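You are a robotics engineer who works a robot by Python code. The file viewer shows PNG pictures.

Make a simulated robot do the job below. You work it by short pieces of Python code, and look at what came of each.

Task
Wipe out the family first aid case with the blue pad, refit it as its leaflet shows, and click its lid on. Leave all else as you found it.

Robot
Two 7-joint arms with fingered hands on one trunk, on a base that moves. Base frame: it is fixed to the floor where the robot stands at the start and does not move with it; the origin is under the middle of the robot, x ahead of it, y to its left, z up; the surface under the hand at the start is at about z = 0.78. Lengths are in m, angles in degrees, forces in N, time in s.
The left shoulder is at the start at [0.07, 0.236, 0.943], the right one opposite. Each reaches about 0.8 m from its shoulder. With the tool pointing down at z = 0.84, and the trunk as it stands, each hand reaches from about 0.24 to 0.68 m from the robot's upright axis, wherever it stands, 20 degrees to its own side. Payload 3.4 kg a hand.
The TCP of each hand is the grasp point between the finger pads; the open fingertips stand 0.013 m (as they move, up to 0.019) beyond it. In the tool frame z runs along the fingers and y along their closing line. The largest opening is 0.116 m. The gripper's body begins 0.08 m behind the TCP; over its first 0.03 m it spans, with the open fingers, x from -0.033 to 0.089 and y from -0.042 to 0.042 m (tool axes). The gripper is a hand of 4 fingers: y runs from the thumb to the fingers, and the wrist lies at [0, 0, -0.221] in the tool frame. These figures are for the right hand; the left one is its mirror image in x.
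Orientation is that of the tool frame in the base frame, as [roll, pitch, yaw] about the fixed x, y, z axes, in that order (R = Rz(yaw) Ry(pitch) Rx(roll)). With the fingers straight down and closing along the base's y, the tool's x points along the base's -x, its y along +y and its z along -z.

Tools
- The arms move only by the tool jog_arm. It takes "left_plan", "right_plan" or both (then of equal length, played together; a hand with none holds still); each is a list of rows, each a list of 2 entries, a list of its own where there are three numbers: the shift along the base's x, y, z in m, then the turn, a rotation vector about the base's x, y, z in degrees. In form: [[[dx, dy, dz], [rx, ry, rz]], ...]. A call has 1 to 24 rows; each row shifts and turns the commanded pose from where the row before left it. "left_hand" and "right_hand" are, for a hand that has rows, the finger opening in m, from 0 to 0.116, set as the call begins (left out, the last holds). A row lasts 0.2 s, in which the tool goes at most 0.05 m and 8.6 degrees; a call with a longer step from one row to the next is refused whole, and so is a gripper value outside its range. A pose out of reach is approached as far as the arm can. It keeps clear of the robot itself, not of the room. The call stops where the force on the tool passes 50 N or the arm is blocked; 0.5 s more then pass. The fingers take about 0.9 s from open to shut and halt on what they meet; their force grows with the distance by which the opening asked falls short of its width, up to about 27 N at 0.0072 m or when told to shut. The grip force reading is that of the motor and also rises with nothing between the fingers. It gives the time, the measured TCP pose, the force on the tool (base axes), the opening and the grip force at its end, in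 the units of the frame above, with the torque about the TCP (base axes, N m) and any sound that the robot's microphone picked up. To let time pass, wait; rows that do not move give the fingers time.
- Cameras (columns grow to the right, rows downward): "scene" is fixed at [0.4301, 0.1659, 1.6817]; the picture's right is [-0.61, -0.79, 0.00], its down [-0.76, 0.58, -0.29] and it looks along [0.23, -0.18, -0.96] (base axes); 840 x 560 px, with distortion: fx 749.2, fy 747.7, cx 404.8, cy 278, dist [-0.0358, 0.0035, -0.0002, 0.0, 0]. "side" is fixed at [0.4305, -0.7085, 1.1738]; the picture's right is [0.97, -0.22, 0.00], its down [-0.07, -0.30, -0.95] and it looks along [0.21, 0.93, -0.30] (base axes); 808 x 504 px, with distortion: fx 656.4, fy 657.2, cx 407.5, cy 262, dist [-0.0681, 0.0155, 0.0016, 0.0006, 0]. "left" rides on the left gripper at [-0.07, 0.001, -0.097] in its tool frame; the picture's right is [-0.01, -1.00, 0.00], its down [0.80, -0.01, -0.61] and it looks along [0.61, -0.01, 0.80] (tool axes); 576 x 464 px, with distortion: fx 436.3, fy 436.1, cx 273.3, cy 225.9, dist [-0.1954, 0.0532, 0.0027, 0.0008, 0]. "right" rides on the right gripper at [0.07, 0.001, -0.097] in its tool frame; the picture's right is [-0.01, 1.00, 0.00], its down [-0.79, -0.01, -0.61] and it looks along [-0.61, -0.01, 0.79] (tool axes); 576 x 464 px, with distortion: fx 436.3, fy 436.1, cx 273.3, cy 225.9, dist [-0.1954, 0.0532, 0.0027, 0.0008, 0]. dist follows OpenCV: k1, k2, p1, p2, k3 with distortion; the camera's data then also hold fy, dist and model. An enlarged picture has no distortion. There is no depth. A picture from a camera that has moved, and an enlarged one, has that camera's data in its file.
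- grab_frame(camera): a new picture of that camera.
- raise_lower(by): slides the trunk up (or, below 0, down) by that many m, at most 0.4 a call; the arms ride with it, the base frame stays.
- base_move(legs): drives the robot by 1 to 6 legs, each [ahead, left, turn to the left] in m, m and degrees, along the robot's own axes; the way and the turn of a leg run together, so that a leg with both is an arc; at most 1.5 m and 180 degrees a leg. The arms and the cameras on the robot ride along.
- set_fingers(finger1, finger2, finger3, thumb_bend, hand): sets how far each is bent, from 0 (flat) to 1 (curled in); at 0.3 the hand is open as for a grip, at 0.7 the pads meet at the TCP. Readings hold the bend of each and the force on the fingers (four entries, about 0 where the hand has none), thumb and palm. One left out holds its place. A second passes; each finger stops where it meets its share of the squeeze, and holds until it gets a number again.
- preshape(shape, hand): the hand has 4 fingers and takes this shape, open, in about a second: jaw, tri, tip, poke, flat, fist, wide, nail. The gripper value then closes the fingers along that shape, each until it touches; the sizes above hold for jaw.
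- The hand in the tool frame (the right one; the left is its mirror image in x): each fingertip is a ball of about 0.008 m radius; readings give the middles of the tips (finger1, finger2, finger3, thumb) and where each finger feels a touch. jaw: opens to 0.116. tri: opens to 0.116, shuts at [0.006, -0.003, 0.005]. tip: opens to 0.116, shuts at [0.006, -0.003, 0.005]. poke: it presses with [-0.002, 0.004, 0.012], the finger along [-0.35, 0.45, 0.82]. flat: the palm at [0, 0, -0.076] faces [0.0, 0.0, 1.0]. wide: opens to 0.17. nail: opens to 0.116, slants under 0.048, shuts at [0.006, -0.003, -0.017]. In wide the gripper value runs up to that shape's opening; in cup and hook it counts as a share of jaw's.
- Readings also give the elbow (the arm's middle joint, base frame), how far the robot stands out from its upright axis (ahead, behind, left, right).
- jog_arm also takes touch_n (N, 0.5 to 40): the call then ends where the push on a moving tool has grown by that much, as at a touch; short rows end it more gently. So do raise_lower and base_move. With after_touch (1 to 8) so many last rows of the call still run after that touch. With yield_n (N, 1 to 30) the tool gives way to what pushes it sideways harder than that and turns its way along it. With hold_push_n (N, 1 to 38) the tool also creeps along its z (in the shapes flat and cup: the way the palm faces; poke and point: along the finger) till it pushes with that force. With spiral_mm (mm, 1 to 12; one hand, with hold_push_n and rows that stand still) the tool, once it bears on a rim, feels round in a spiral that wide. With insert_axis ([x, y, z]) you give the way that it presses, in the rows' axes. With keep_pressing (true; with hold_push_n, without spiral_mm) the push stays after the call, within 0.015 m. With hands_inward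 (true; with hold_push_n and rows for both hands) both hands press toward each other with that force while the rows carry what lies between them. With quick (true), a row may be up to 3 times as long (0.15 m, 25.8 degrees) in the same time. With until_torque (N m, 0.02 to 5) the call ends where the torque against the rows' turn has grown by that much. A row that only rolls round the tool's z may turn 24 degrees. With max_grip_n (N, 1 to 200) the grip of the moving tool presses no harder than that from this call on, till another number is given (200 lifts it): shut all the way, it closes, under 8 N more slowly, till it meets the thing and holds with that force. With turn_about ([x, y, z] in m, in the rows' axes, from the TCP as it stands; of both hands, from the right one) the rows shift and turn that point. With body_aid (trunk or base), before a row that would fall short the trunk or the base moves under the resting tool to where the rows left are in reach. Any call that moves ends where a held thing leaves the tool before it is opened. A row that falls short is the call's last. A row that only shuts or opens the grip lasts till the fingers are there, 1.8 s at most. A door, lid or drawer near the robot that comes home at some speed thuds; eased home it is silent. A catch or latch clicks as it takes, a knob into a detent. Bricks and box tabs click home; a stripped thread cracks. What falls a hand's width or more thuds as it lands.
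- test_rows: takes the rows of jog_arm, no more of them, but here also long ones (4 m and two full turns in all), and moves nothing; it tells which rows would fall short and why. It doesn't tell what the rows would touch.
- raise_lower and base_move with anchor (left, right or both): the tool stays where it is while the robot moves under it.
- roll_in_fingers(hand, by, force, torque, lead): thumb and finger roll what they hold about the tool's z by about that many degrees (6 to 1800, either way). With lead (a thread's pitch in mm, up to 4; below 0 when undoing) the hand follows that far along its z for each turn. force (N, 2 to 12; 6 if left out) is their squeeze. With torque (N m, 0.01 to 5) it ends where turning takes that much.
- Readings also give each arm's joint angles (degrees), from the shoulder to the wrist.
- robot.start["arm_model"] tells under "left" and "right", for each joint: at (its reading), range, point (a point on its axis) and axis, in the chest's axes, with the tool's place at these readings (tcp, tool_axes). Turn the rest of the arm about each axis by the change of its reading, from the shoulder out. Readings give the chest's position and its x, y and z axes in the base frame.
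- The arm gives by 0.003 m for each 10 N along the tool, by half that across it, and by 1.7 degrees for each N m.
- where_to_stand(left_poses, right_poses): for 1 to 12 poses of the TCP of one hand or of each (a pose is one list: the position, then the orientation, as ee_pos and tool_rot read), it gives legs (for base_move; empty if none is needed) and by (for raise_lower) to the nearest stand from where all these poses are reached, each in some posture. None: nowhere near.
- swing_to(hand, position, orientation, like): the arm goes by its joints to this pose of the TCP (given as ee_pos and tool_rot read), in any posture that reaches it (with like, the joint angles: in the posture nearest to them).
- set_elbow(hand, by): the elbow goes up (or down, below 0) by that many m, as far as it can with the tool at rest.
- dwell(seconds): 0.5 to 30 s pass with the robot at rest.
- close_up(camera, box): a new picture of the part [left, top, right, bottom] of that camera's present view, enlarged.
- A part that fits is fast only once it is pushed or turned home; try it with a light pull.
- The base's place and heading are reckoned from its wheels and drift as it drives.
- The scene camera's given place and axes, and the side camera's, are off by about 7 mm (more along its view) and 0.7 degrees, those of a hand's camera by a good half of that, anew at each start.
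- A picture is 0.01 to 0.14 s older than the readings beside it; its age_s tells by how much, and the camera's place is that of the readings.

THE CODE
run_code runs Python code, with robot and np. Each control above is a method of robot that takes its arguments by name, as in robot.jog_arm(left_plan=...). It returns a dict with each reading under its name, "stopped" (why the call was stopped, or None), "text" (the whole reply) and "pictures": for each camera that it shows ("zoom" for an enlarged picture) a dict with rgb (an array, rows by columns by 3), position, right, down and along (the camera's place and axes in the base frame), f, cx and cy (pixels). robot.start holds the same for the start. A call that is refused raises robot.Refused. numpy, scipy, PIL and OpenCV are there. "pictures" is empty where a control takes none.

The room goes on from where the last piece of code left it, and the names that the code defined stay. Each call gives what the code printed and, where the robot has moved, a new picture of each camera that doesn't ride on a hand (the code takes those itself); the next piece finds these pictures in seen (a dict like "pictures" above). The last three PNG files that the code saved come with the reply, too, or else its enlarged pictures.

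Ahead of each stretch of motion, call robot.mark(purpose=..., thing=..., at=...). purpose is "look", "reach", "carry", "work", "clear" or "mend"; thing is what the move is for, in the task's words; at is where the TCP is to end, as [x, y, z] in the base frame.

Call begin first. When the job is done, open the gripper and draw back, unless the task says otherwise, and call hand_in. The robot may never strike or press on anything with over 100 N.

Request:
begin()

```text
The code runs in /workdir/runs/start0.
t: 0.0
left_ee_pos: [0.4918, 0.1793, 1.0245]
left_tool_rot: [180.0, -0.1, -180.0]
left_ft_force: [-0.4, 0.9, 0.1]
left_torque: [0.0, 0.02, -0.01]
left_finger_gap: 0.1158
left_finger_force: 0.0
left_shape: jaw
left_bend: [0.3, 0.3, 0.3, 0.3]
left_finger forces: [0.0, 0.1, 0.0, 0.0, 0.1, 0.0]
left_fingertips: [[-0.0192, 0.0667, 0.0052], [0.0198, 0.0655, 0.0057], [0.0188, -0.0659, 0.004], [-0.0192, -0.0659, 0.0054]]
left_joint angles: [130.0, 27.4, -97.2, 64.1, -61.9, 115.2, -49.2]
left_elbow: [0.2659, 0.3381, 1.1042]
right_ee_pos: [0.4747, -0.2174, 0.9709]
right_tool_rot: [179.9, -0.2, 180.0]
right_ft_force: [-0.8, 0.5, 0.1]
right_torque: [0.0, 0.03, -0.03]
right_finger_gap: 0.1156
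right_finger_force: 0.1
right_shape: jaw
right_bend: [0.3, 0.3, 0.3, 0.3]
right_finger forces: [0.0, 0.1, 0.1, 0.0, 0.0, 0.0]
right_fingertips: [[0.0188, 0.066, 0.005], [-0.0188, 0.0666, 0.0043], [-0.0188, -0.0666, 0.0052], [0.0189, -0.0661, 0.0055]]
right_joint angles: [119.4, 41.0, -86.2, 82.0, -69.7, 115.2, 136.4]
right_elbow: [0.2655, -0.3955, 1.0571]
trunk travel left (down, up): [-0.45, 0.49]
robot x, y, heading: [-0.0028, 0.0033, -0.1]
stands out: [0.587, 0.263, 0.405, 0.461]
chest position: [0.0021, -0.0008, 0.9427]
chest axes: [[1.0, 0.0, -0.003], [0.0, 1.0, 0.0002], [0.003, -0.0002, 1.0]]
at 0 s; pictures: scene, side
```

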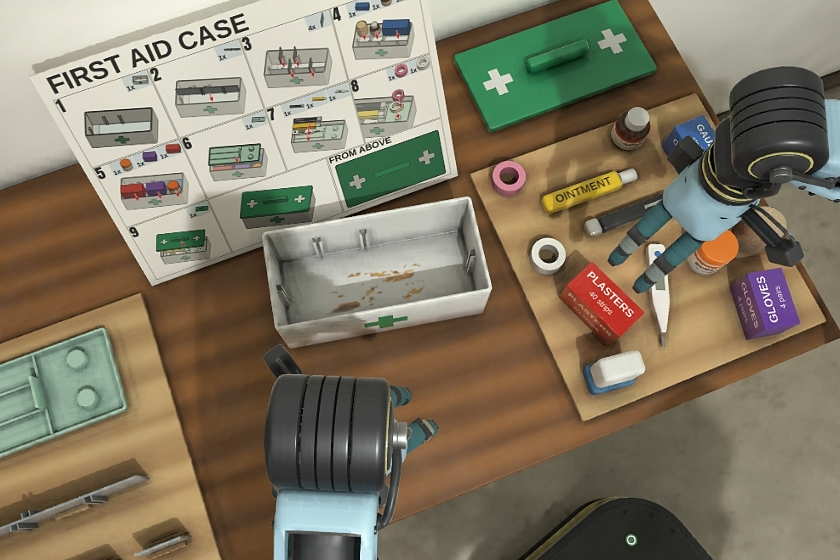

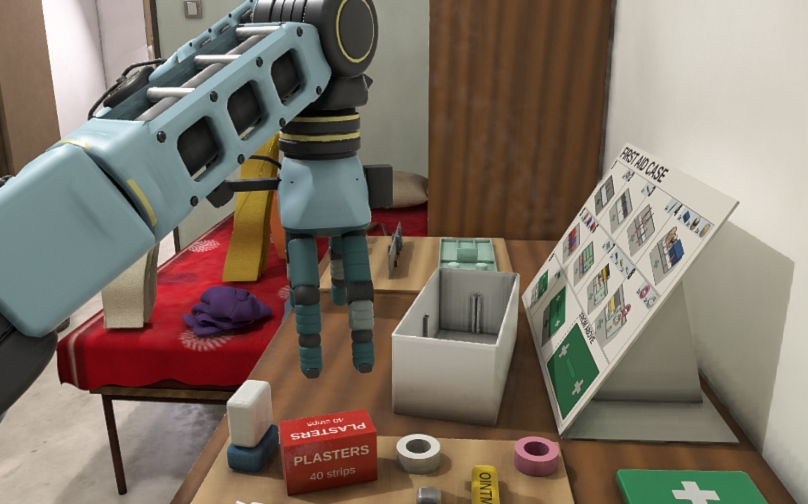

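```python
from PIL import Image
import os
print(robot.start.keys())
def save(p,name):
    Image.fromarray(np.asarray(p['rgb']).astype(np.uint8)).save(name)
def zoom(cam,box,name=None):
    r=robot.close_up(camera=cam,box=box)
    p=r['pictures']['zoom']
    if name: save(p,name)
    return p
z1=zoom('scene',[20,0,250,160],'a.png')
z2=zoom('scene',[230,0,460,160],'b.png')
z3=zoom('scene',[80,130,310,290],'c.png')
print({k:v for k,v in z1.items() if k!='rgb'}, z1['rgb'].shape)
print({k:v for k,v in robot.start['pictures']['scene'].items() if k!='rgb'})
```

```text
dict_keys(['stopped', 'text', 't', 'left_ee_pos', 'left_tool_rot', 'left_ft_force', 'left_torque', 'left_finger_gap', 'left_finger_force', 'left_shape', 'left_bend', 'left_finger forces', 'left_fingertips', 'left_joint angles', 'left_elbow', 'right_ee_pos', 'right_tool_rot', 'right_ft_force', 'right_torque', 'right_finger_gap', 'right_finger_force', 'right_shape', 'right_bend', 'right_finger forces', 'right_fingertips', 'right_joint angles', 'right_elbow', 'trunk travel left (down, up)', 'robot x, y, heading', 'stands out', 'chest position', 'chest axes', 'pictures', 'arm_model'])
{'position': array([0.4301, 0.1659, 1.6817]), 'right': array([-0.6093, -0.7929,  0.    ]), 'down': array([-0.7586,  0.583 , -0.2909]), 'along': array([ 0.2307, -0.1773, -0.9568]), 'f': 2578.5, 'cx': 1358.6, 'cy': 972.2, 'age_s': 0.104} (564, 840, 3)
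{'position': array([0.4301, 0.1659, 1.6817]), 'right': array([-0.6093, -0.7929,  0.    ]), 'down': array([-0.7586,  0.583 , -0.2909]), 'along': array([ 0.2307, -0.1773, -0.9568]), 'f': 749.2, 'cx': 404.8, 'cy': 278.0, 'fy': 747.7, 'dist': array([-0.0358,  0.0035, -0.0002,  0.    ,  0.    ]), 'model': 'radial', 'age_s': 0.104}
at 0 s; pictures: a.png, b.png, c.png
```

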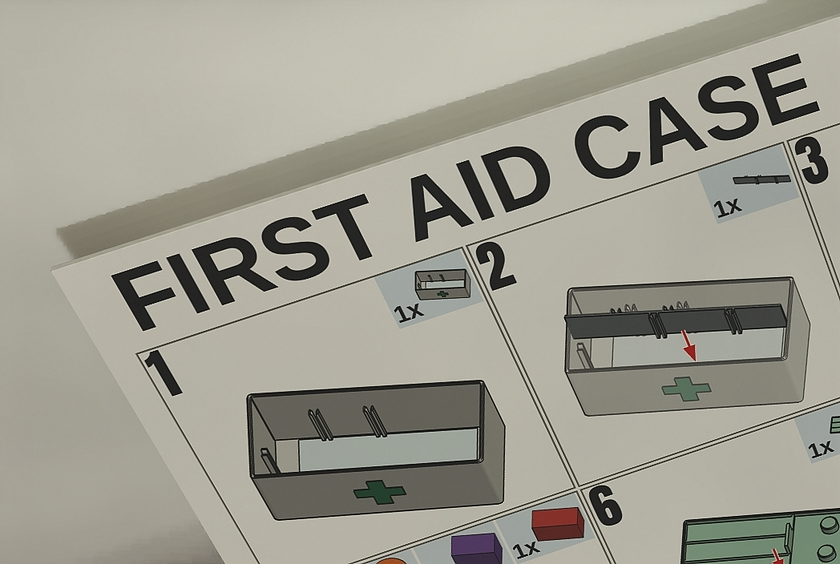

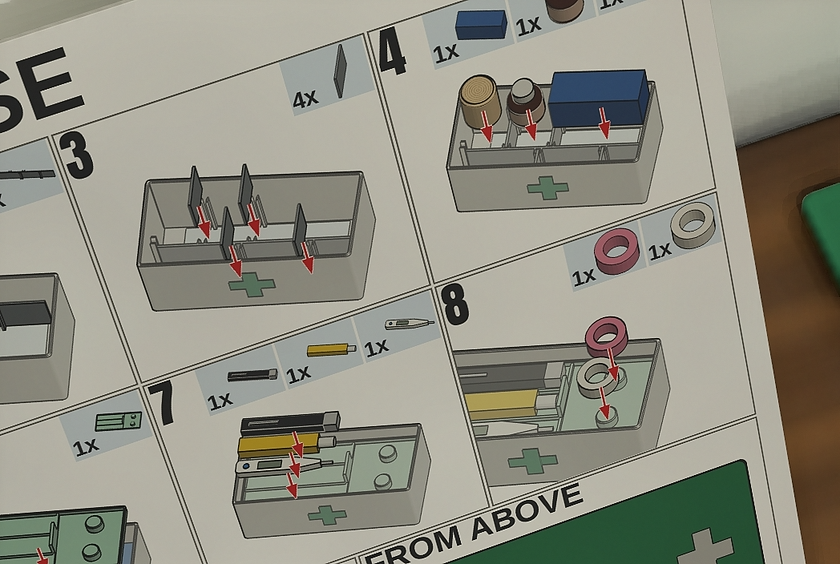

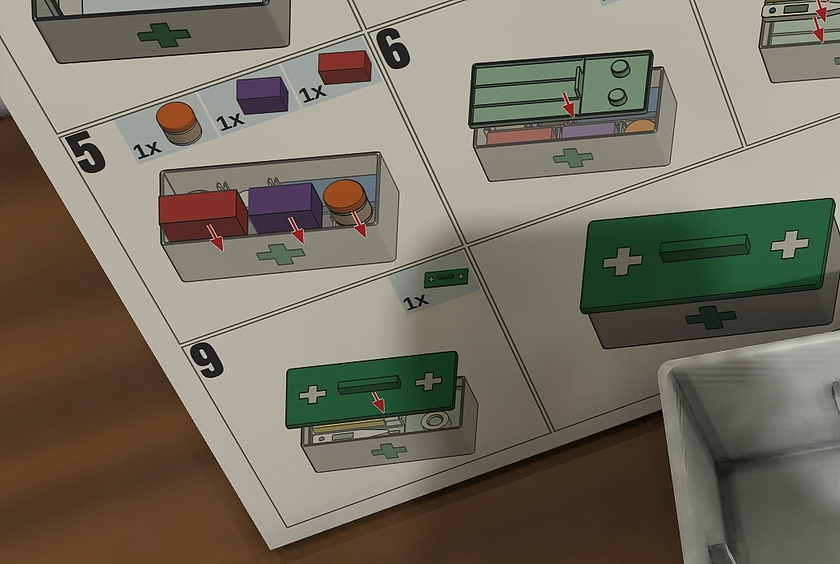

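```python
z=zoom('scene',[150,45,290,139],'a.png')
z=zoom('scene',[240,15,380,109],'b.png')
z=zoom('scene',[320,0,460,94],'c.png')
```

```text
at 0 s; pictures: a.png, b.png, c.png
```

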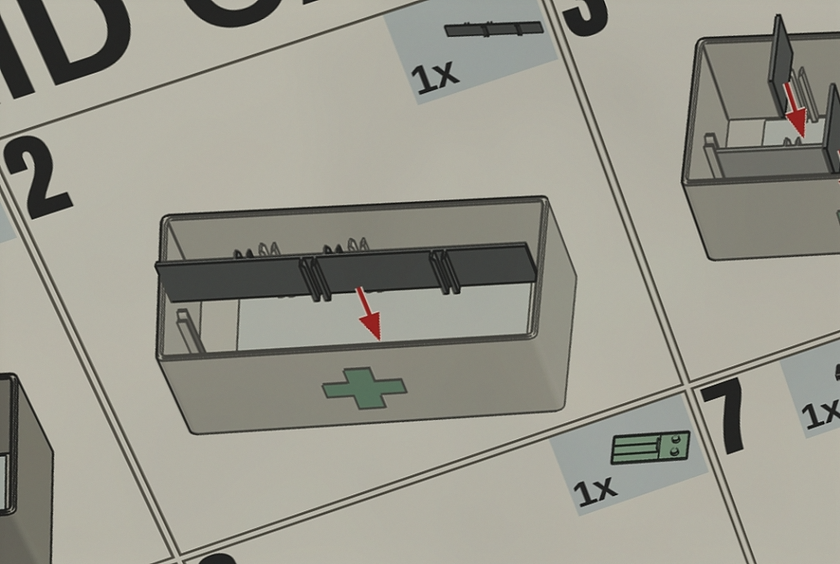

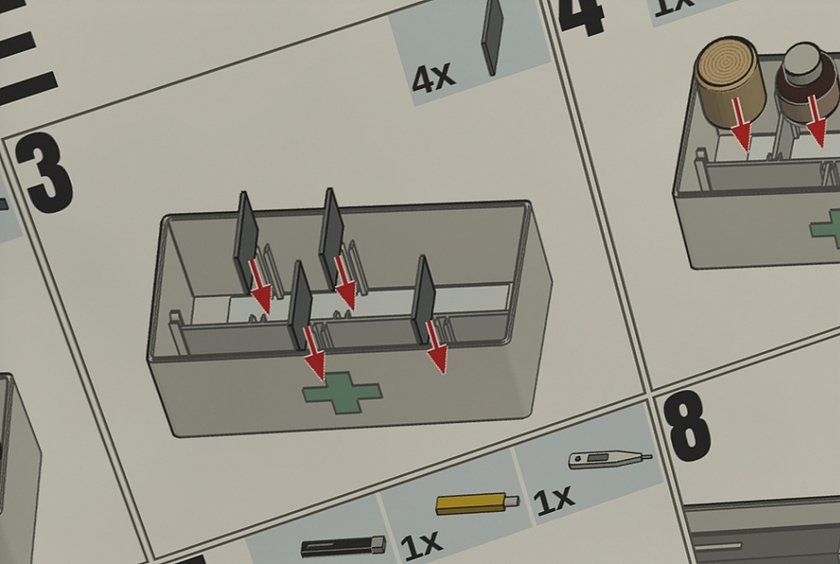

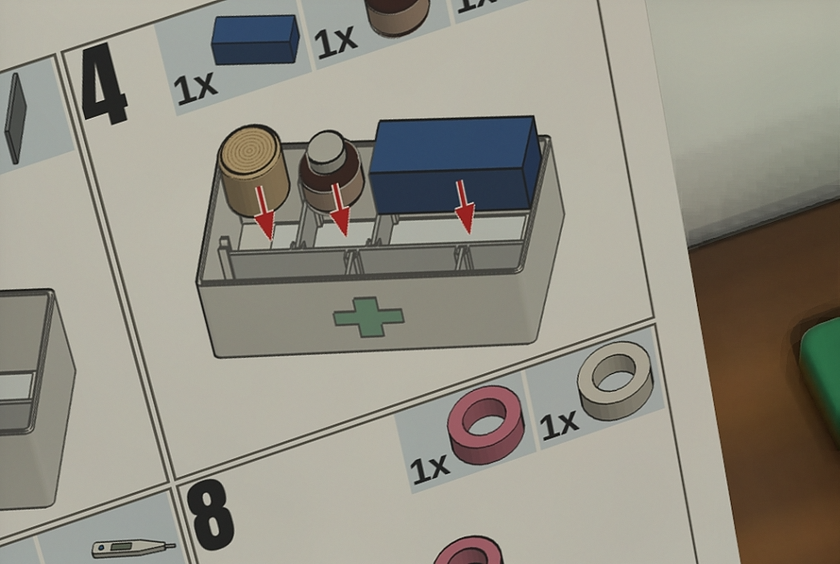

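```python
z=zoom('scene',[90,130,230,224],'a.png')
z=zoom('scene',[180,105,320,199],'b.png')
z=zoom('scene',[285,55,445,162],'c.png')
```

```text
at 0 s; pictures: a.png, b.png, c.png
```

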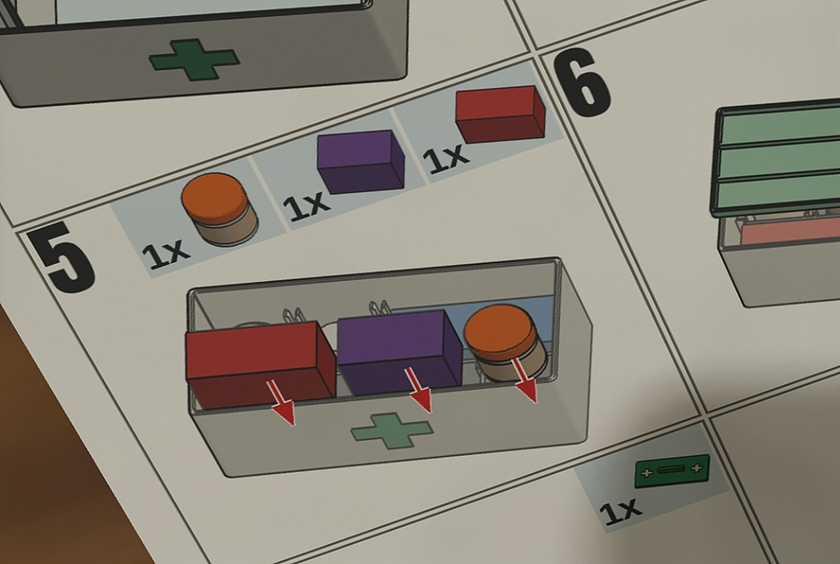

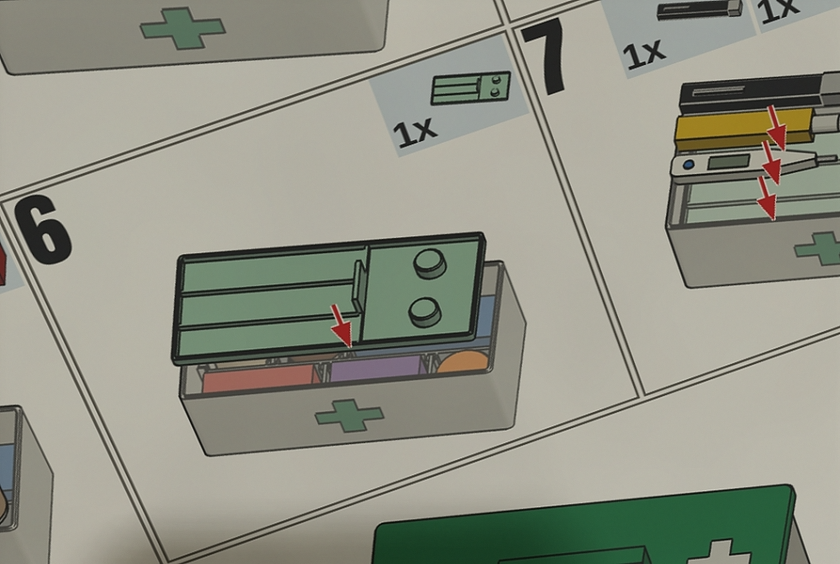

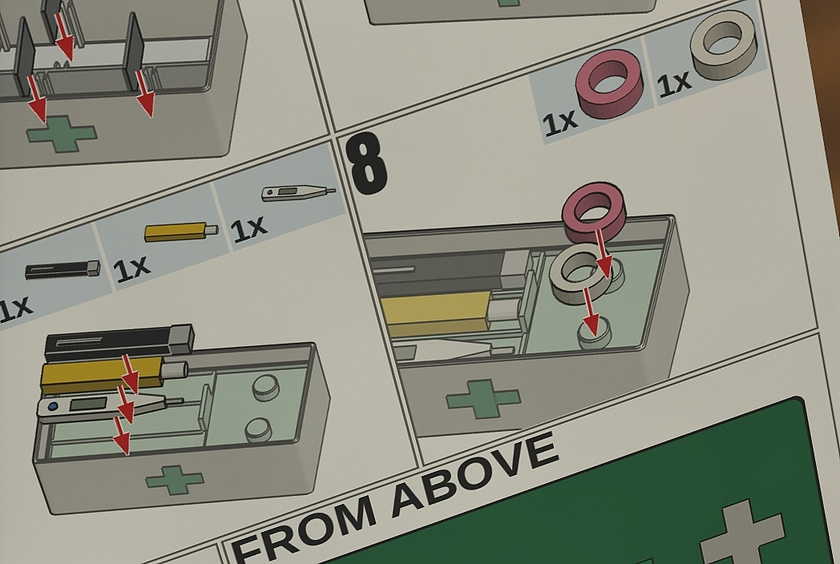

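```python
z=zoom('scene',[250,180,505,355],'a.png')
z=zoom('scene',[0,280,280,560],'b.png')
z=zoom('scene',[460,80,840,430],'c.png')
```

```text
at 0 s; pictures: a.png, b.png, c.png
```

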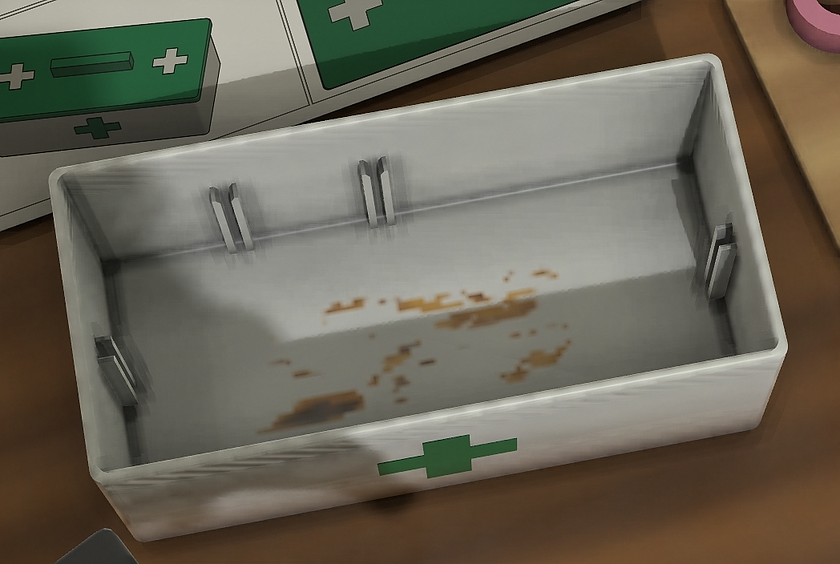

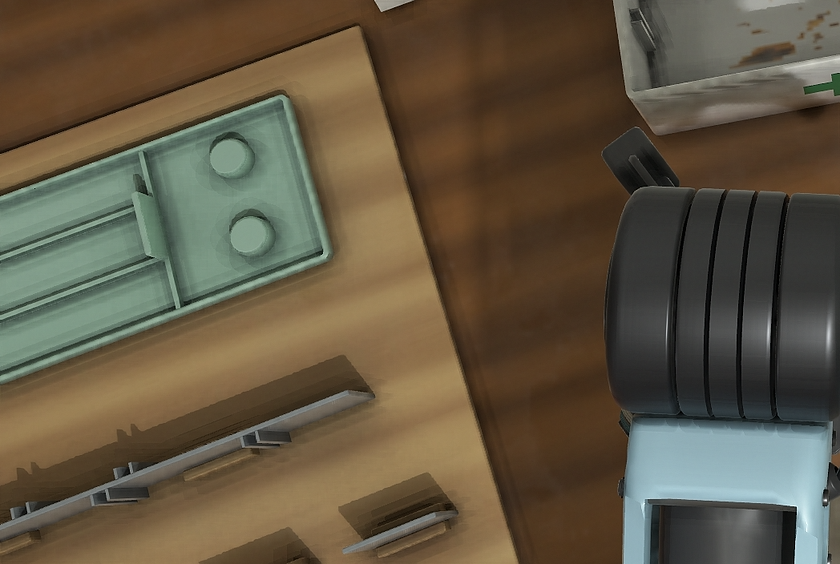

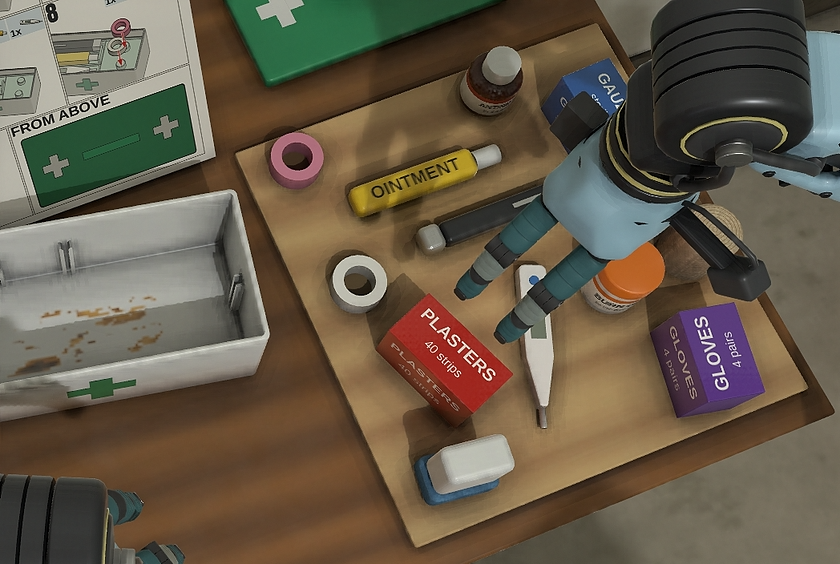

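```python
L0=robot.grab_frame(camera='left')['pictures']['left']; save(L0,'a.png')
R0=robot.grab_frame(camera='right')['pictures']['right']; save(R0,'b.png')
z=zoom('side',[330,200,560,344],'c.png')
print({k:v for k,v in L0.items() if k!='rgb'})
print({k:v for k,v in R0.items() if k!='rgb'})
import json
print(robot.start['arm_model'])
```

```text
{'position': array([0.5612, 0.1809, 1.1198]), 'right': array([ 0.0077, -1.    ,  0.0014]), 'down': array([-0.7939, -0.0053,  0.608 ]), 'along': array([-0.608 , -0.0058, -0.7939]), 'f': 436.3, 'cx': 273.3, 'cy': 225.9, 'fy': 436.1, 'dist': array([-0.1954,  0.0532,  0.0027,  0.0008,  0.    ]), 'model': 'radial', 'age_s': 0.105}
{'position': array([ 0.4046, -0.2178,  1.0681]), 'right': array([0.0096, 1.    , 0.0012]), 'down': array([ 0.795 , -0.0084,  0.6065]), 'along': array([ 0.6065, -0.0049, -0.7951]), 'f': 436.3, 'cx': 273.3, 'cy': 225.9, 'fy': 436.1, 'dist': array([-0.1954,  0.0532,  0.0027,  0.0008,  0.    ]), 'model': 'radial', 'age_s': 0.097}
{'left': {'at': [130.01, 27.45, -97.21, 64.13, -61.89, 115.18, -49.21], 'range': [[-66.0, 170.0], [-23.0, 147.0], [-147.0, 147.0], [2.0, 144.0], [-164.0, 164.0], [-115.0, 115.0], [-172.0, 172.0]], 'point': [[0.0672, 0.1694, 0.0003], [0.0672, 0.2363, 0.0002], [0.1228, 0.2741, 0.0472], [0.265, 0.3372, 0.1625], [0.3434, 0.3027, 0.2165], [0.4844, 0.1807, 0.305], [0.4847, 0.1807, 0.25]], 'axis': [[0.0, -1.0, 0.0002], [-0.6451, 0.0002, 0.7641], [-0.678, -0.4611, -0.5724], [0.5958, 0.1112, -0.7954], [-0.6831, 0.591, -0.4291], [0.6532, 0.7571, 0.0029], [-0.0049, 0.0003, 1.0]], 'slides': [False, False, False, False, False, False, False], 'tcp': [0.4855, 0.1806, 0.0836], 'tool_axes': [[-1.0, 0.0, -0.0049], [0.0, 1.0, -0.0003], [0.0049, -0.0003, -1.0]]}, 'right': {'at': [119.41, 40.97, -86.17, 82.02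, -69.75, 115.22, 136.37], 'range': [[-66.0, 170.0], [-23.0, 147.0], [-147.0, 147.0], [2.0, 144.0], [-164.0, 164.0], [-115.0, 115.0], [-172.0, 172.0]], 'point': [[0.0672, -0.169, 0.0003], [0.0672, -0.2359, 0.0003], [0.1211, -0.2897, 0.0309], [0.2622, -0.3936, 0.1132], [0.3391, -0.3515, 0.164], [0.4674, -0.2163, 0.2525], [0.4677, -0.2164, 0.1975]], 'axis': [[0.0, -1.0, 0.0002], [0.4936, -0.0002, -0.8697], [0.6567, -0.6555, 0.3729], [-0.5306, -0.0502, 0.8461], [0.6219, 0.6552, 0.4289], [-0.724, 0.6898, -0.0039], [0.005, -0.0005, -1.0]], 'slides': [False, False, False, False, False, False, False], 'tcp': [0.4685, -0.2164, 0.0311], 'tool_axes': [[-1.0, -0.0002, -0.005], [-0.0002, 1.0, -0.0005], [0.005, -0.0005, -1.0]]}}
at 0 s; pictures: a.png, b.png, c.png
```

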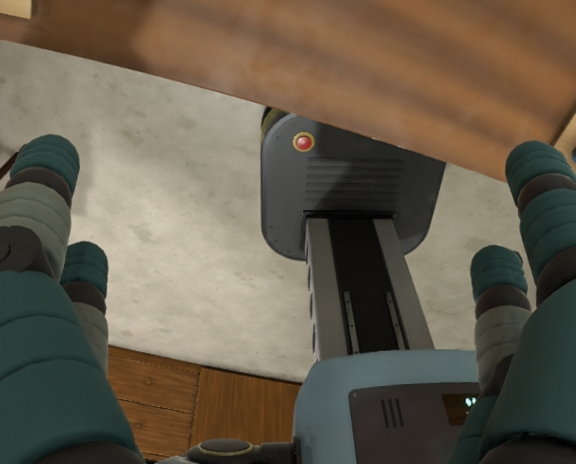

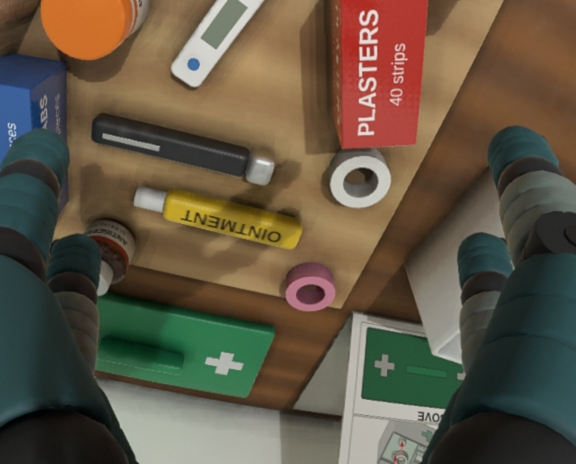

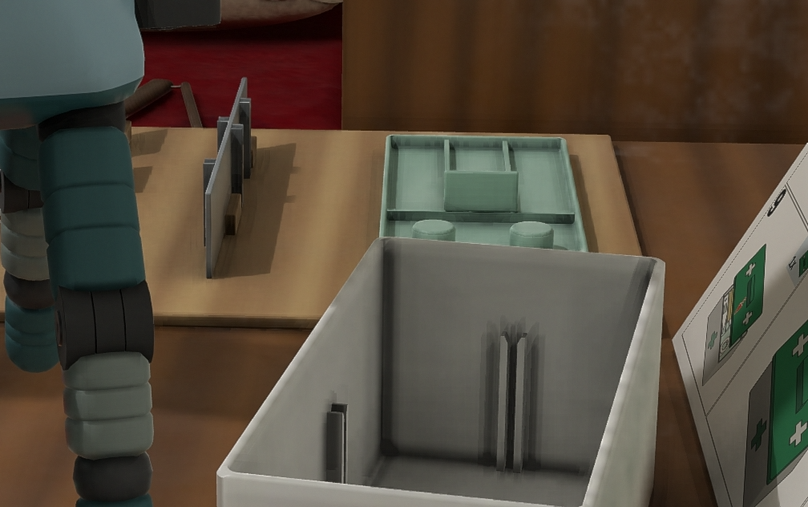

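```python
import cv2
from scipy.spatial.transform import Rotation as Rot
from PIL import ImageDraw
np.set_printoptions(precision=4,suppress=True,linewidth=160)
def camR(p):
    return np.array([p['right'],p['down'],p['along']],float)
def ray(p,u,v):
    f=p['f']; fy=p.get('fy',f)
    K=np.array([[f,0,p['cx']],[0,fy,p['cy']],[0,0,1]],float)
    if 'dist' in p:
        xy=cv2.undistortPointsIter(np.array([[[u,v]]],float),K,np.array(p['dist'],float),None,None,(cv2.TERM_CRITERIA_COUNT|cv2.TERM_CRITERIA_EPS,50,1e-9))[0,0]
    else:
        xy=np.array([(u-p['cx'])/f,(v-p['cy'])/fy])
    d=camR(p).T@np.array([xy[0],xy[1],1.0])
    return np.array(p['position'],float),d/np.linalg.norm(d)
def onz(p,u,v,z):
    o,d=ray(p,u,v); return o+d*(z-o[2])/d[2]
def proj(p,X):
    X=np.atleast_2d(np.array(X,float))
    c=(X-np.array(p['position']))@camR(p).T
    x=c[:,0]/c[:,2]; y=c[:,1]/c[:,2]
    if 'dist' in p:
        k1,k2,p1,p2,k3=p['dist']; r2=x*x+y*y
        s=1+k1*r2+k2*r2**2+k3*r2**3
        x,y=x*s+2*p1*x*y+p2*(r2+2*x*x), y*s+p1*(r2+2*y*y)+2*p2*x*y
    out=np.stack([p['f']*x+p['cx'],p.get('fy',p['f'])*y+p['cy']],1)
    return out[0] if len(out)==1 else out
def tri(obs):
    A=np.zeros((3,3));b=np.zeros(3);rs=[]
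    for p,u,v in obs:
        o,d=ray(p,u,v);M=np.eye(3)-np.outer(d,d);A+=M;b+=M@o;rs.append((o,M))
    X=np.linalg.solve(A,b)
    return X,np.array([np.linalg.norm(M@(X-o)) for o,M in rs])
def grid(p,name,step=50):
    im=Image.fromarray(np.asarray(p['rgb']).astype(np.uint8)).convert('RGB');d=ImageDraw.Draw(im)
    W,H=im.size
    for x in range(0,W,step):
        for y in range(0,H,step):
            d.line([x-2,y,x+2,y],fill=(255,255,0));d.line([x,y-2,x,y+2],fill=(255,255,0))
    for x in range(0,W,step*2): d.text((x+2,2),str(x),fill=(255,255,0))
    for y in range(0,H,step*2): d.text((2,y+2),str(y),fill=(255,255,0))
    im.save(name)
S0=robot.start['pictures']['scene'];D0=robot.start['pictures']['side']
Zc=zoom('scene',[250,180,505,355])
Zs=zoom('side',[340,250,620,440],'a.png')
Zs2=zoom('side',[200,360,430,504],'b.png')
Zs3=zoom('side',[390,360,620,504],'c.png')
```

```text
at 0 s; pictures: a.png, b.png, c.png
```

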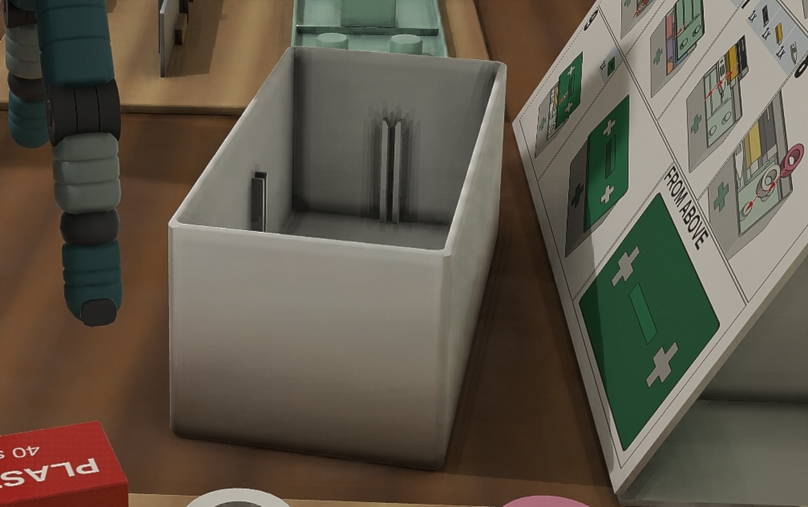

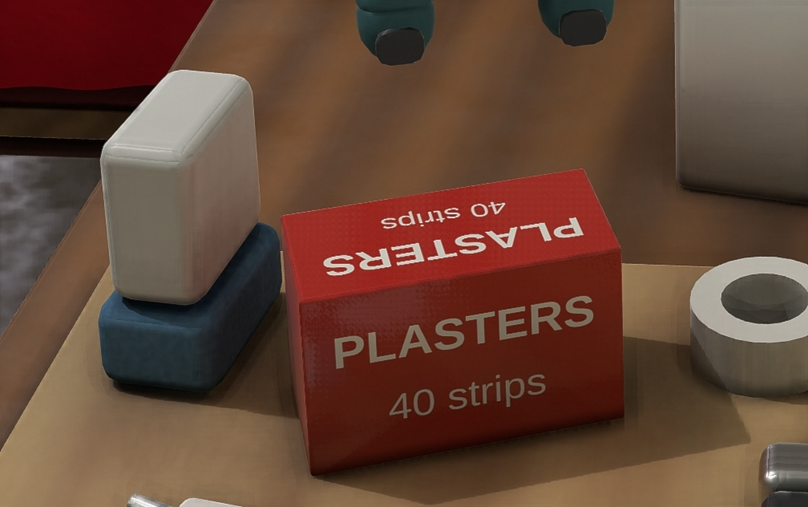

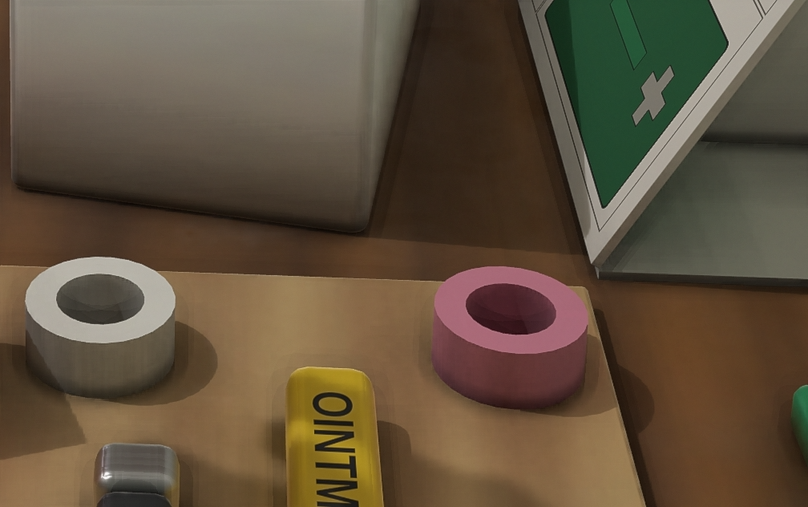

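```python
cs={'BL':((47,169),(508,62)),'BR':((719,51),(451,255)),'FR':((791,354),(166,225)),'FL':((91,485),(290,45))}
P={}
for k,(a,b) in cs.items():
    X,e=tri([(Zc,*a),(Zs,*b)]);P[k]=X;print(k,X,e)
print(np.linalg.norm(P['BL']-P['BR']),np.linalg.norm(P['FL']-P['FR']),np.linalg.norm(P['BL']-P['FL']),np.linalg.norm(P['BR']-P['FR']))
print(tri([(Zc,760,430),(Zs,170,437)]))
Zr=zoom('scene',[460,80,840,430]);
# tapes, plasters
print('white',tri([(Zr,358,280),(Zs3,100,300)]),tri([(Zr,358,280),(R0,360,181)]),tri([(Zs3,100,300),(R0,360,181)]))
print('pink',tri([(Zr,297,158),(Zs3,511,310)]),tri([(Zr,297,158),(R0,310,292)]),tri([(Zs3,511,310),(R0,310,292)]))
print('board corner',tri([(Zr,235,154),(Zs3,586,286)]),tri([(Zr,235,154),(R0,344,309)]))
```

```text
BL [0.7757 0.1117 0.8744] [0.0067 0.0067]
BR [ 0.6631 -0.1074  0.874 ] [0.0052 0.0052]
FR [ 0.5577 -0.054   0.8752] [0.0043 0.0043]
FL [0.6702 0.1657 0.8752] [0.0064 0.0064]
0.24628710027623457 0.24684022486846124 0.11851434335729599 0.11817458206704821
(array([ 0.5579, -0.0526,  0.7736]), array([0.0053, 0.0053]))
white (array([ 0.5639, -0.1587,  0.799 ]), array([0.0038, 0.0038])) (array([ 0.5611, -0.1567,  0.8081]), array([0.0029, 0.0029])) (array([ 0.569 , -0.1562,  0.7982]), array([0.0008, 0.0008]))
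pink (array([ 0.6756, -0.1894,  0.7979]), array([0.0059, 0.0059])) (array([ 0.6688, -0.1863,  0.8097]), array([0.0039, 0.0039])) (array([ 0.6828, -0.188 ,  0.7986]), array([0.0008, 0.0008]))
board corner (array([ 0.7147, -0.1583,  0.7802]), array([0.0061, 0.0061])) (array([ 0.7053, -0.1529,  0.7972]), array([0.0032, 0.0032]))
at 0 s; pictures: 021_zoom.png
```

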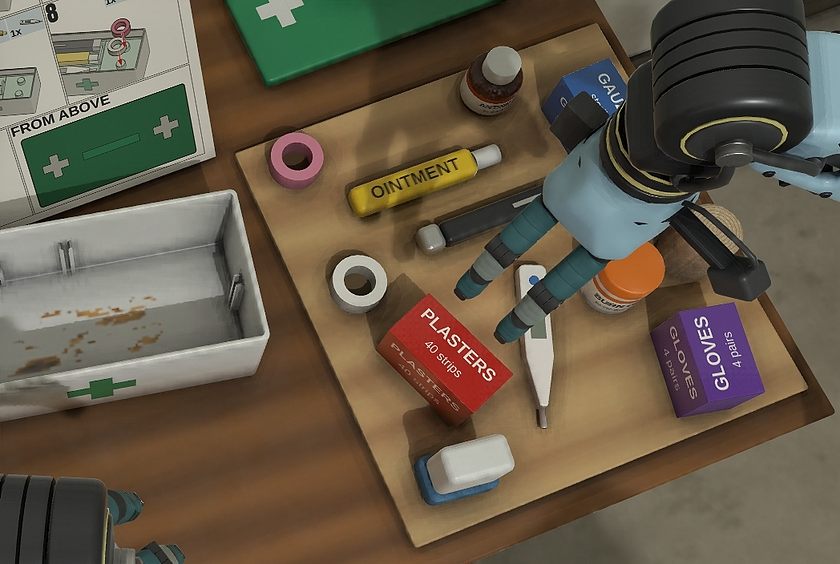

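```python
zt=0.777
for n,(u,v,z) in dict(tableedgeL=(392,523,zt),tablecornerR=(836,336,zt),lboardBR=(140,294,.783),lboardFR=(216,560,.783),traytab=(36,391,.82),trayBR=(104,326,.80),trayFR=(127,411,.80),longR=(148,476,.84),longL=(0,530,.84),short1=(165,545,.84),lid=(556,57,.81),pad=(617,369,.845),plasters=(610,293,.835),gloves=(773,300,.835),jar=(716,250,.84),bottle=(637,117,.845),gauze=(700,135,.83),roll=(765,225,.84),oint=(585,191,.8),pen=(620,215,.8),therm=(659,290,.79),pink=(508,175,.8),white=(547,254,.8),leafL=(152,286,zt),leafR=(457,175,zt)).items():
    print(n,onz(S0,u,v,z))
z=zoom('side',[300,205,420,280],'a.png')
z=zoom('side',[400,215,520,290],'b.png')
z=zoom('left',[0,0,576,464],'c.png')
```

```text
tableedgeL [0.4229 0.1901 0.777 ]
tablecornerR [ 0.2603 -0.3821  0.777 ]
lboardBR [0.832  0.2749 0.783 ]
lboardFR [0.5119 0.3727 0.783 ]
traytab [0.7896 0.429  0.82  ]
trayBR [0.8167 0.3291 0.8   ]
trayFR [0.7117 0.3607 0.8   ]
longR [0.6243 0.3708 0.84  ]
longL [0.6733 0.5299 0.84  ]
short1 [0.5523 0.3947 0.84  ]
lid [ 0.763  -0.3459  0.81  ]
pad [ 0.4005 -0.1136  0.845 ]
plasters [ 0.4724 -0.1712  0.835 ]
gloves [ 0.3477 -0.3191  0.835 ]
jar [ 0.4342 -0.3063  0.84  ]
bottle [ 0.622  -0.3493  0.845 ]
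gauze [ 0.5578 -0.4053  0.83  ]
roll [ 0.4206 -0.3767  0.84  ]
oint [ 0.5947 -0.2511  0.8   ]
pen [ 0.5429 -0.2645  0.8   ]
therm [ 0.4402 -0.2403  0.79  ]
pink [ 0.6718 -0.1872  0.8   ]
white [ 0.5597 -0.1568  0.8   ]
leafL [0.8344 0.2579 0.777 ]
leafR [ 0.7191 -0.143   0.777 ]
at 0 s; pictures: a.png, b.png, c.png
```

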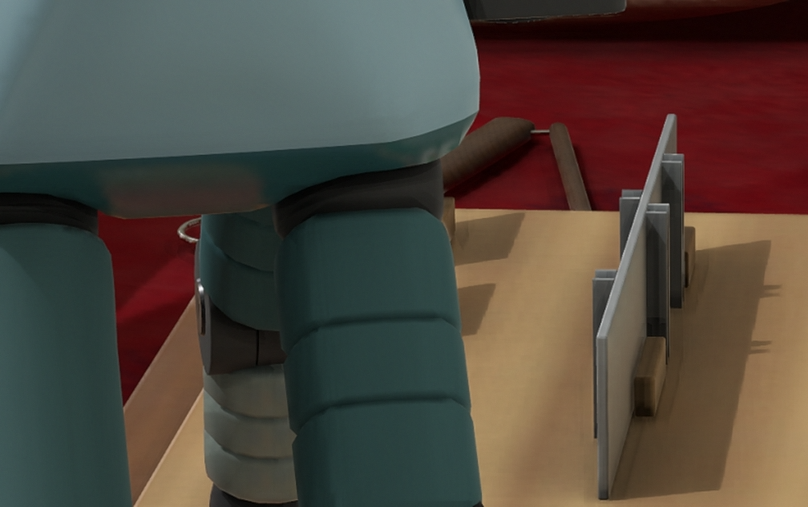

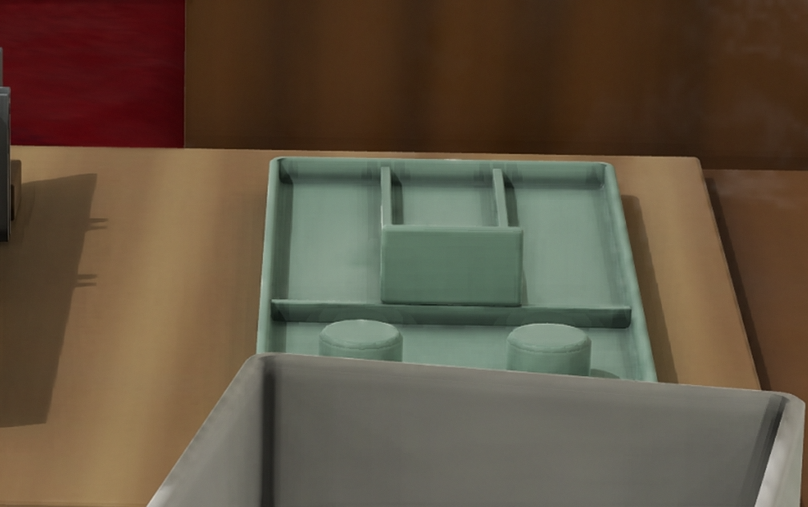

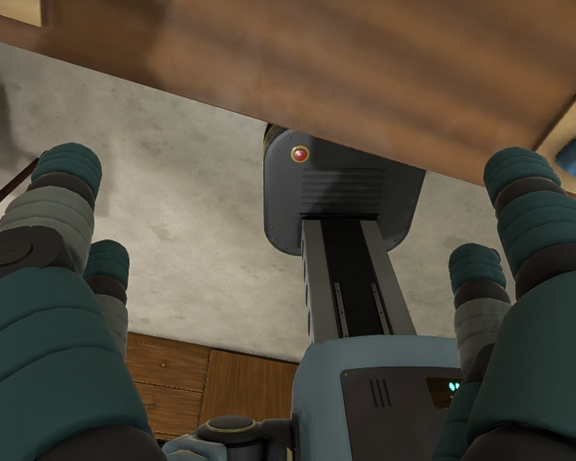

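```python
from scipy.optimize import least_squares
AM=robot.start['arm_model']
def fk(h,q,full=False):
    m=AM[h];R=np.eye(3);t=np.zeros(3);pts=[]
    for i in range(7):
        a=np.array(m['axis'][i]);a=a/np.linalg.norm(a);p=np.array(m['point'][i])
        pts.append(R@p+t)
        Ri=Rot.from_rotvec(a*np.radians(q[i]-m['at'][i])).as_matrix()
        t=R@(p-Ri@p)+t;R=R@Ri
    T=np.array(m['tool_axes']).T
    if full: return R@np.array(m['tcp'])+t,R@T,pts
    return R@np.array(m['tcp'])+t,R@T
def Rdown(yaw): return Rot.from_euler('xyz',[180,0,yaw],degrees=True).as_matrix()
def ik(h,p,R,q0=None):
    m=AM[h];lo=np.array(m['range'])[:,0]+2;hi=np.array(m['range'])[:,1]-2
    q0=np.clip(np.array(m['at'] if q0 is None else q0,float),lo+.1,hi-.1)
    def f(q):
        a,b=fk(h,q)
        return np.r_[(a-p)*1000,Rot.from_matrix(b@R.T).as_rotvec()*300,(q[:6]-q0[:6])*0.002]
    s=least_squares(f,q0,bounds=(lo,hi),max_nfev=60)
    return s.x,np.linalg.norm(s.fun[:6])
print(np.array(AM['left']['tool_axes']).T, Rdown(180))
# key poses (x,y,z,yaw)
keysR=dict(pad=(0.40,-0.114,0.83,254),wipeL=(0.70,0.095,0.83,153+180),wipeR=(0.635,-0.04,0.83,333),lid=(0.763,-0.346,0.81,254),gloves=(0.348,-0.319,0.82,260),rollto=(0.735,0.095,0.83,333),rollhi=(0.735,0.095,0.96,333),bottle=(0.622,-0.349,0.83,300),pink=(0.672,-0.187,0.79,300),lidon=(0.667,0.029,0.92,243),padhi=(0.40,-0.114,0.95,254))
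keysL=dict(tray=(0.79,0.429,0.81,164),long=(0.66,0.47,0.83,74),longto=(0.667,0.029,0.83,63),longhi=(0.667,0.029,0.96,63),s1=(0.552,0.395,0.83,74),s4=(0.62,0.64,0.83,74),sto=(0.61,-0.02,0.83,153),trayto=(0.65,0.0,0.97,153))
def evalstand(u0,v0,hd,dz,verbose=False):
    th=np.radians(-15.9);c=np.array([u0*np.cos(th)-v0*np.sin(th),u0*np.sin(th)+v0*np.cos(th),0.9427+dz])
    Rb=Rot.from_euler('z',hd,degrees=True).as_matrix();bad=[]
    for h,ks in(('right',keysR),('left',keysL)):
        for n,(x,y,z,yaw) in ks.items():
            q0=[60,30,-60,80,-50,70,0]
            q,e=ik(h,Rb.T@(np.array([x,y,z])-c),Rb.T@Rdown(yaw),q0)
            if verbose: print(h,n,np.round(q),round(e,1))
            if e>1: bad.append((n,round(e)))
    return c,bad
print(evalstand(0.21,0.2,-16,0.18,True))
def pose(k): return [k[0],k[1],k[2],180,0,(k[3]+180)%360-180]
try:
    r=robot.where_to_stand(left_poses=[pose(k) for k in keysL.values()],right_poses=[pose(k) for k in keysR.values()])
    print(r['text'])
except Exception as e: print(e)
```

```text
[[-1.      0.      0.0049]
 [ 0.      1.     -0.0003]
 [-0.0049 -0.0003 -1.    ]] [[-1.  0.  0.]
 [ 0.  1.  0.]
 [ 0.  0. -1.]]
right pad [  16.   51.  -40.  142. -122.  113.   67.] 68.4
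right wipeL [ 84.  -1. -96.  75. -95.  83.  -3.] 0.0
right wipeR [  77.   31.  -89.  107. -102.   88.   -3.] 0.0
right lid [ 80.  28. -90.  36. -92.  81.   8.] 0.0
right gloves [ 48. 125. -81. 142. -97.  56.  15.] 1.4
right rollto [ 84.  -7. -96.  61. -93.  82. -11.] 0.0
right rollhi [ 97.  -6. -88.  62. -84.  94. -10.] 0.0
right bottle [ 74.  66. -82.  92. -97.  83. -20.] 0.0
right pink [  73.   44.  -88.   94. -102.   81.    4.] 0.0
right lidon [ 89.  15. -86.  95. -90.  94.  90.] 0.0
right padhi [ 68.  57. -53. 142. -75. 113.  85.] 75.7
left tray [ 61.  79. -73.  98. -97.  79. -71.] 0.0
left long [  57.  109.  -77.  127.  -93.   69. -160.] 0.0
left longto [  85.   19.  -97.   97.  -96.   82. -113.] 0.0
left longhi [  92.   19.  -82.   97.  -87.   98. -113.] 0.0
left s1 [  23.  114.  -54.  142.  -92.   57. -144.] 46.0
left s4 [  27.  126.  -72.  122.  -90.   43. -170.] 65.4
left sto [ 82.   9. -95.  95. -98.  85. -14.] 0.0
left trayto [ 94.  13. -83.  93. -85.  98. -20.] 0.0
(array([0.2568, 0.1348, 1.1227]), [('pad', 68), ('gloves', 1), ('padhi', 76), ('s1', 46), ('s4', 65)])
legs: None
by: None
at 0 s; pictures: scene, side
```

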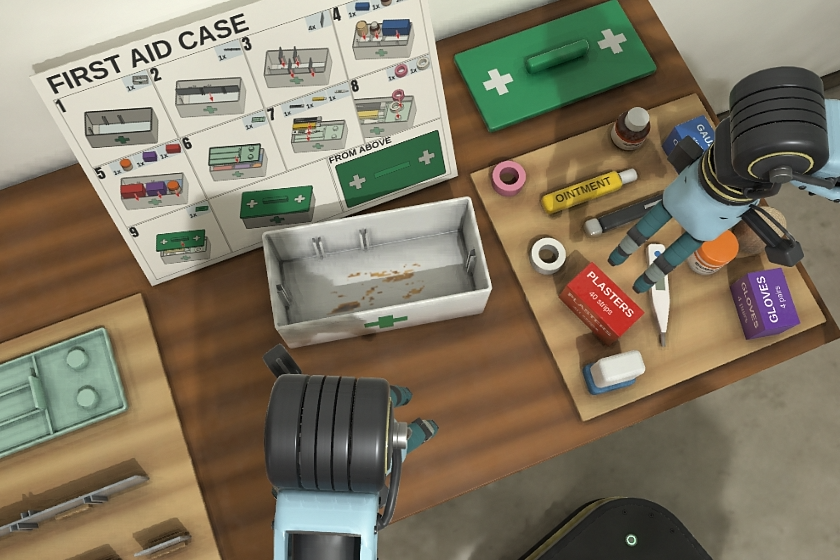

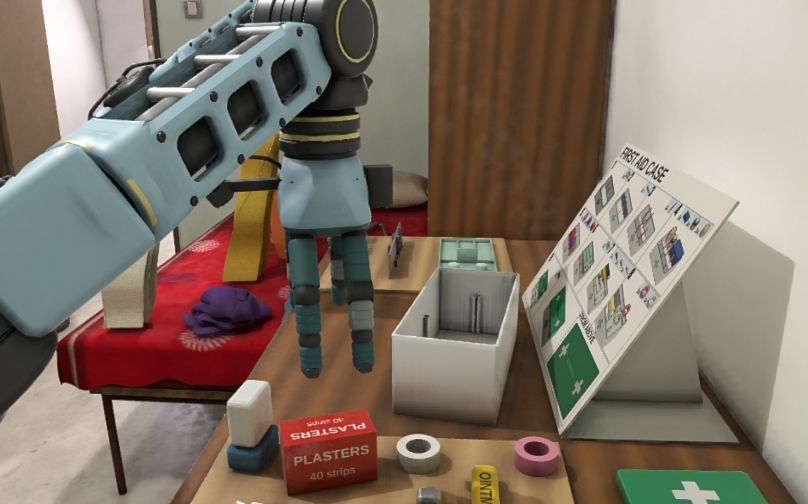

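```python
for h in ('right','left'):
    q=np.array(AM[h]['at']);
    for e in (2,10,20,135,142):
        q[3]=e;a,b,pts=fk(h,q,True);print(h,e,np.linalg.norm(pts[5]-pts[1]))
import itertools,time
t0=time.time()
for u0,v0,hd,dz in [(0.15,0.17,-16,0.18),(0.15,0.17,-16,0.26),(0.13,0.2,-16,0.2),(0.16,0.2,-16,0.3),(0.14,0.15,-20,0.2),(0.17,0.17,-16,0.32),(0.15,0.15,-10,0.22)]:
    print(u0,v0,hd,dz,evalstand(u0,v0,hd,dz))
print(time.time()-t0)
```

```text
right 2 0.5779683424433613
right 10 0.5798590714302081
right 20 0.5782605716803833
right 135 0.27515426584758135
right 142 0.24369199377041678
left 2 0.5779617726740606
left 10 0.5798510546541044
left 20 0.5782507801756811
left 135 0.275129774071668
left 142 0.2436669114489266
0.15 0.17 -16 0.18 (array([0.1908, 0.1224, 1.1227]), [('pad', 18), ('lid', 34), ('rollto', 16), ('rollhi', 15), ('padhi', 23), ('s4', 74)])
0.15 0.17 -16 0.26 (array([0.1908, 0.1224, 1.2027]), [('wipeL', 3), ('lid', 48), ('rollto', 27), ('rollhi', 13), ('padhi', 25), ('s4', 62)])
0.13 0.2 -16 0.2 (array([0.1798, 0.1567, 1.1427]), [('pad', 3), ('lid', 55), ('rollto', 13), ('rollhi', 9), ('padhi', 16), ('s4', 55)])
0.16 0.2 -16 0.3 (array([0.2087, 0.1485, 1.2427]), [('lid', 53), ('rollto', 13), ('padhi', 31), ('s4', 42)])
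0.14 0.15 -20 0.2 (array([0.1757, 0.1059, 1.1427]), [('wipeL', 29), ('lid', 56), ('rollto', 52), ('rollhi', 48), ('s4', 84)])
0.17 0.17 -16 0.32 (array([0.2101, 0.1169, 1.2627]), [('wipeL', 6), ('lid', 48), ('rollto', 29), ('rollhi', 6), ('padhi', 26), ('s4', 54)])
0.15 0.15 -10 0.22 (array([0.1854, 0.1032, 1.1627]), [('pad', 19), ('lid', 20), ('rollto', 7), ('padhi', 42), ('s4', 74)])
7.5206921100616455
at 0 s; pictures: none, as the robot has not moved
```

```python
R0z=zoom('right',[60,0,440,330],'a.png')
Dl=zoom('side',[500,120,808,460],'b.png')
Sl=zoom('scene',[440,0,740,200],'c.png')
print('leaflet top-left',tri([(S0,30,76),(D0,629,141)]))
for u0,v0,hd,dz in [(0.143,0.236,-16,0.26),(0.135,0.225,-16,0.25)]:
    print(evalstand(u0,v0,hd,dz,True))
```

```text
leaflet top-left (array([0.9868, 0.2102, 1.0404]), array([0.0092, 0.0092]))
right pad [  44.   76.  -81.  139. -124.   76.   67.] 0.0
right wipeL [ 76.  -4. -99.  53. -96.  75. -20.] 0.0
right wipeR [  77.   28.  -99.   87. -101.   74.  -18.] 0.0
right lid [ 74.  17. -92.  11. -87.  67.  -5.] 60.8
right gloves [  42.  103.  -81.  120. -102.   53.   16.] 0.0
right rollto [  75.  -17. -100.   26.  -92.   75.  -34.] 0.0
right rollhi [ 89.  -8. -94.  45. -88.  87. -26.] 0.0
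right bottle [ 71.  48. -88.  58. -94.  73. -36.] 0.0
right pink [ 72.  32. -96.  62. -97.  69. -14.] 0.0
right lidon [ 83.  16. -91.  81. -96.  85.  76.] 0.0
right padhi [  18.   62.  -24.  142. -107.  110.   60.] 28.3
left tray [ 71.  59. -94.  76. -95.  68. -72.] 0.0
left long [  52.   86.  -79.  113. -103.   67. -151.] 0.0
left longto [  76.    3.  -99.   64.  -99.   76. -128.] 0.0
left longhi [  88.    7.  -91.   73.  -92.   88. -125.] 0.0
left s1 [  42.   87.  -78.  137. -119.   68. -125.] 0.0
left s4 [  16.  108.  -61.  108.  -90.   44. -170.] 28.4
left sto [  76.   -6. -101.   63.  -99.   75.  -30.] 0.0
left trayto [ 89.   1. -91.  69. -90.  88. -33.] 0.0
(array([0.2022, 0.1878, 1.2027]), [('lid', 61), ('padhi', 28), ('s4', 28)])
right pad [  47.   73.  -80.  139. -122.   79.   68.] 0.0
right wipeL [ 77.  -8. -99.  47. -95.  76. -22.] 0.0
right wipeR [  75.   26.  -95.   84. -103.   78.  -19.] 0.0
right lid [ 75.  16. -89.  11. -90.  68.  -4.] 63.2
right gloves [  43.  102.  -79.  121. -102.   55.   18.] 0.0
right rollto [  73.  -21.  -90.   20. -101.   77.  -37.] 5.2
right rollhi [ 90. -14. -94.  35. -87.  88. -30.] 0.0
right bottle [ 72.  47. -87.  57. -95.  75. -35.] 0.0
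right pink [ 71.  30. -92.  60. -99.  72. -14.] 0.0
right lidon [ 84.  13. -92.  77. -95.  86.  75.] 0.0
right padhi [  28.   62.  -32.  142. -104.  110.   64.] 22.7
left tray [ 66.  58. -84.  73. -98.  72. -75.] 0.0
left long [  55.   86.  -80.  111. -101.   68. -154.] 0.0
left longto [  77.    5.  -98.   65.  -98.   77. -129.] 0.0
left longhi [  89.    8.  -90.   73.  -91.   89. -127.] 0.0
left s1 [  44.   89.  -76.  136. -115.   69. -128.] 0.0
left s4 [  17.  108.  -60.  107.  -90.   46. -170.] 35.2
left sto [  77.   -4. -100.   64.  -98.   76.  -31.] 0.0
left trayto [ 90.   3. -91.  69. -89.  89. -35.] 0.0
(array([0.1915, 0.1794, 1.1927]), [('lid', 63), ('rollto', 5), ('padhi', 23), ('s4', 35)])
at 0 s; pictures: a.png, b.png, c.png
```

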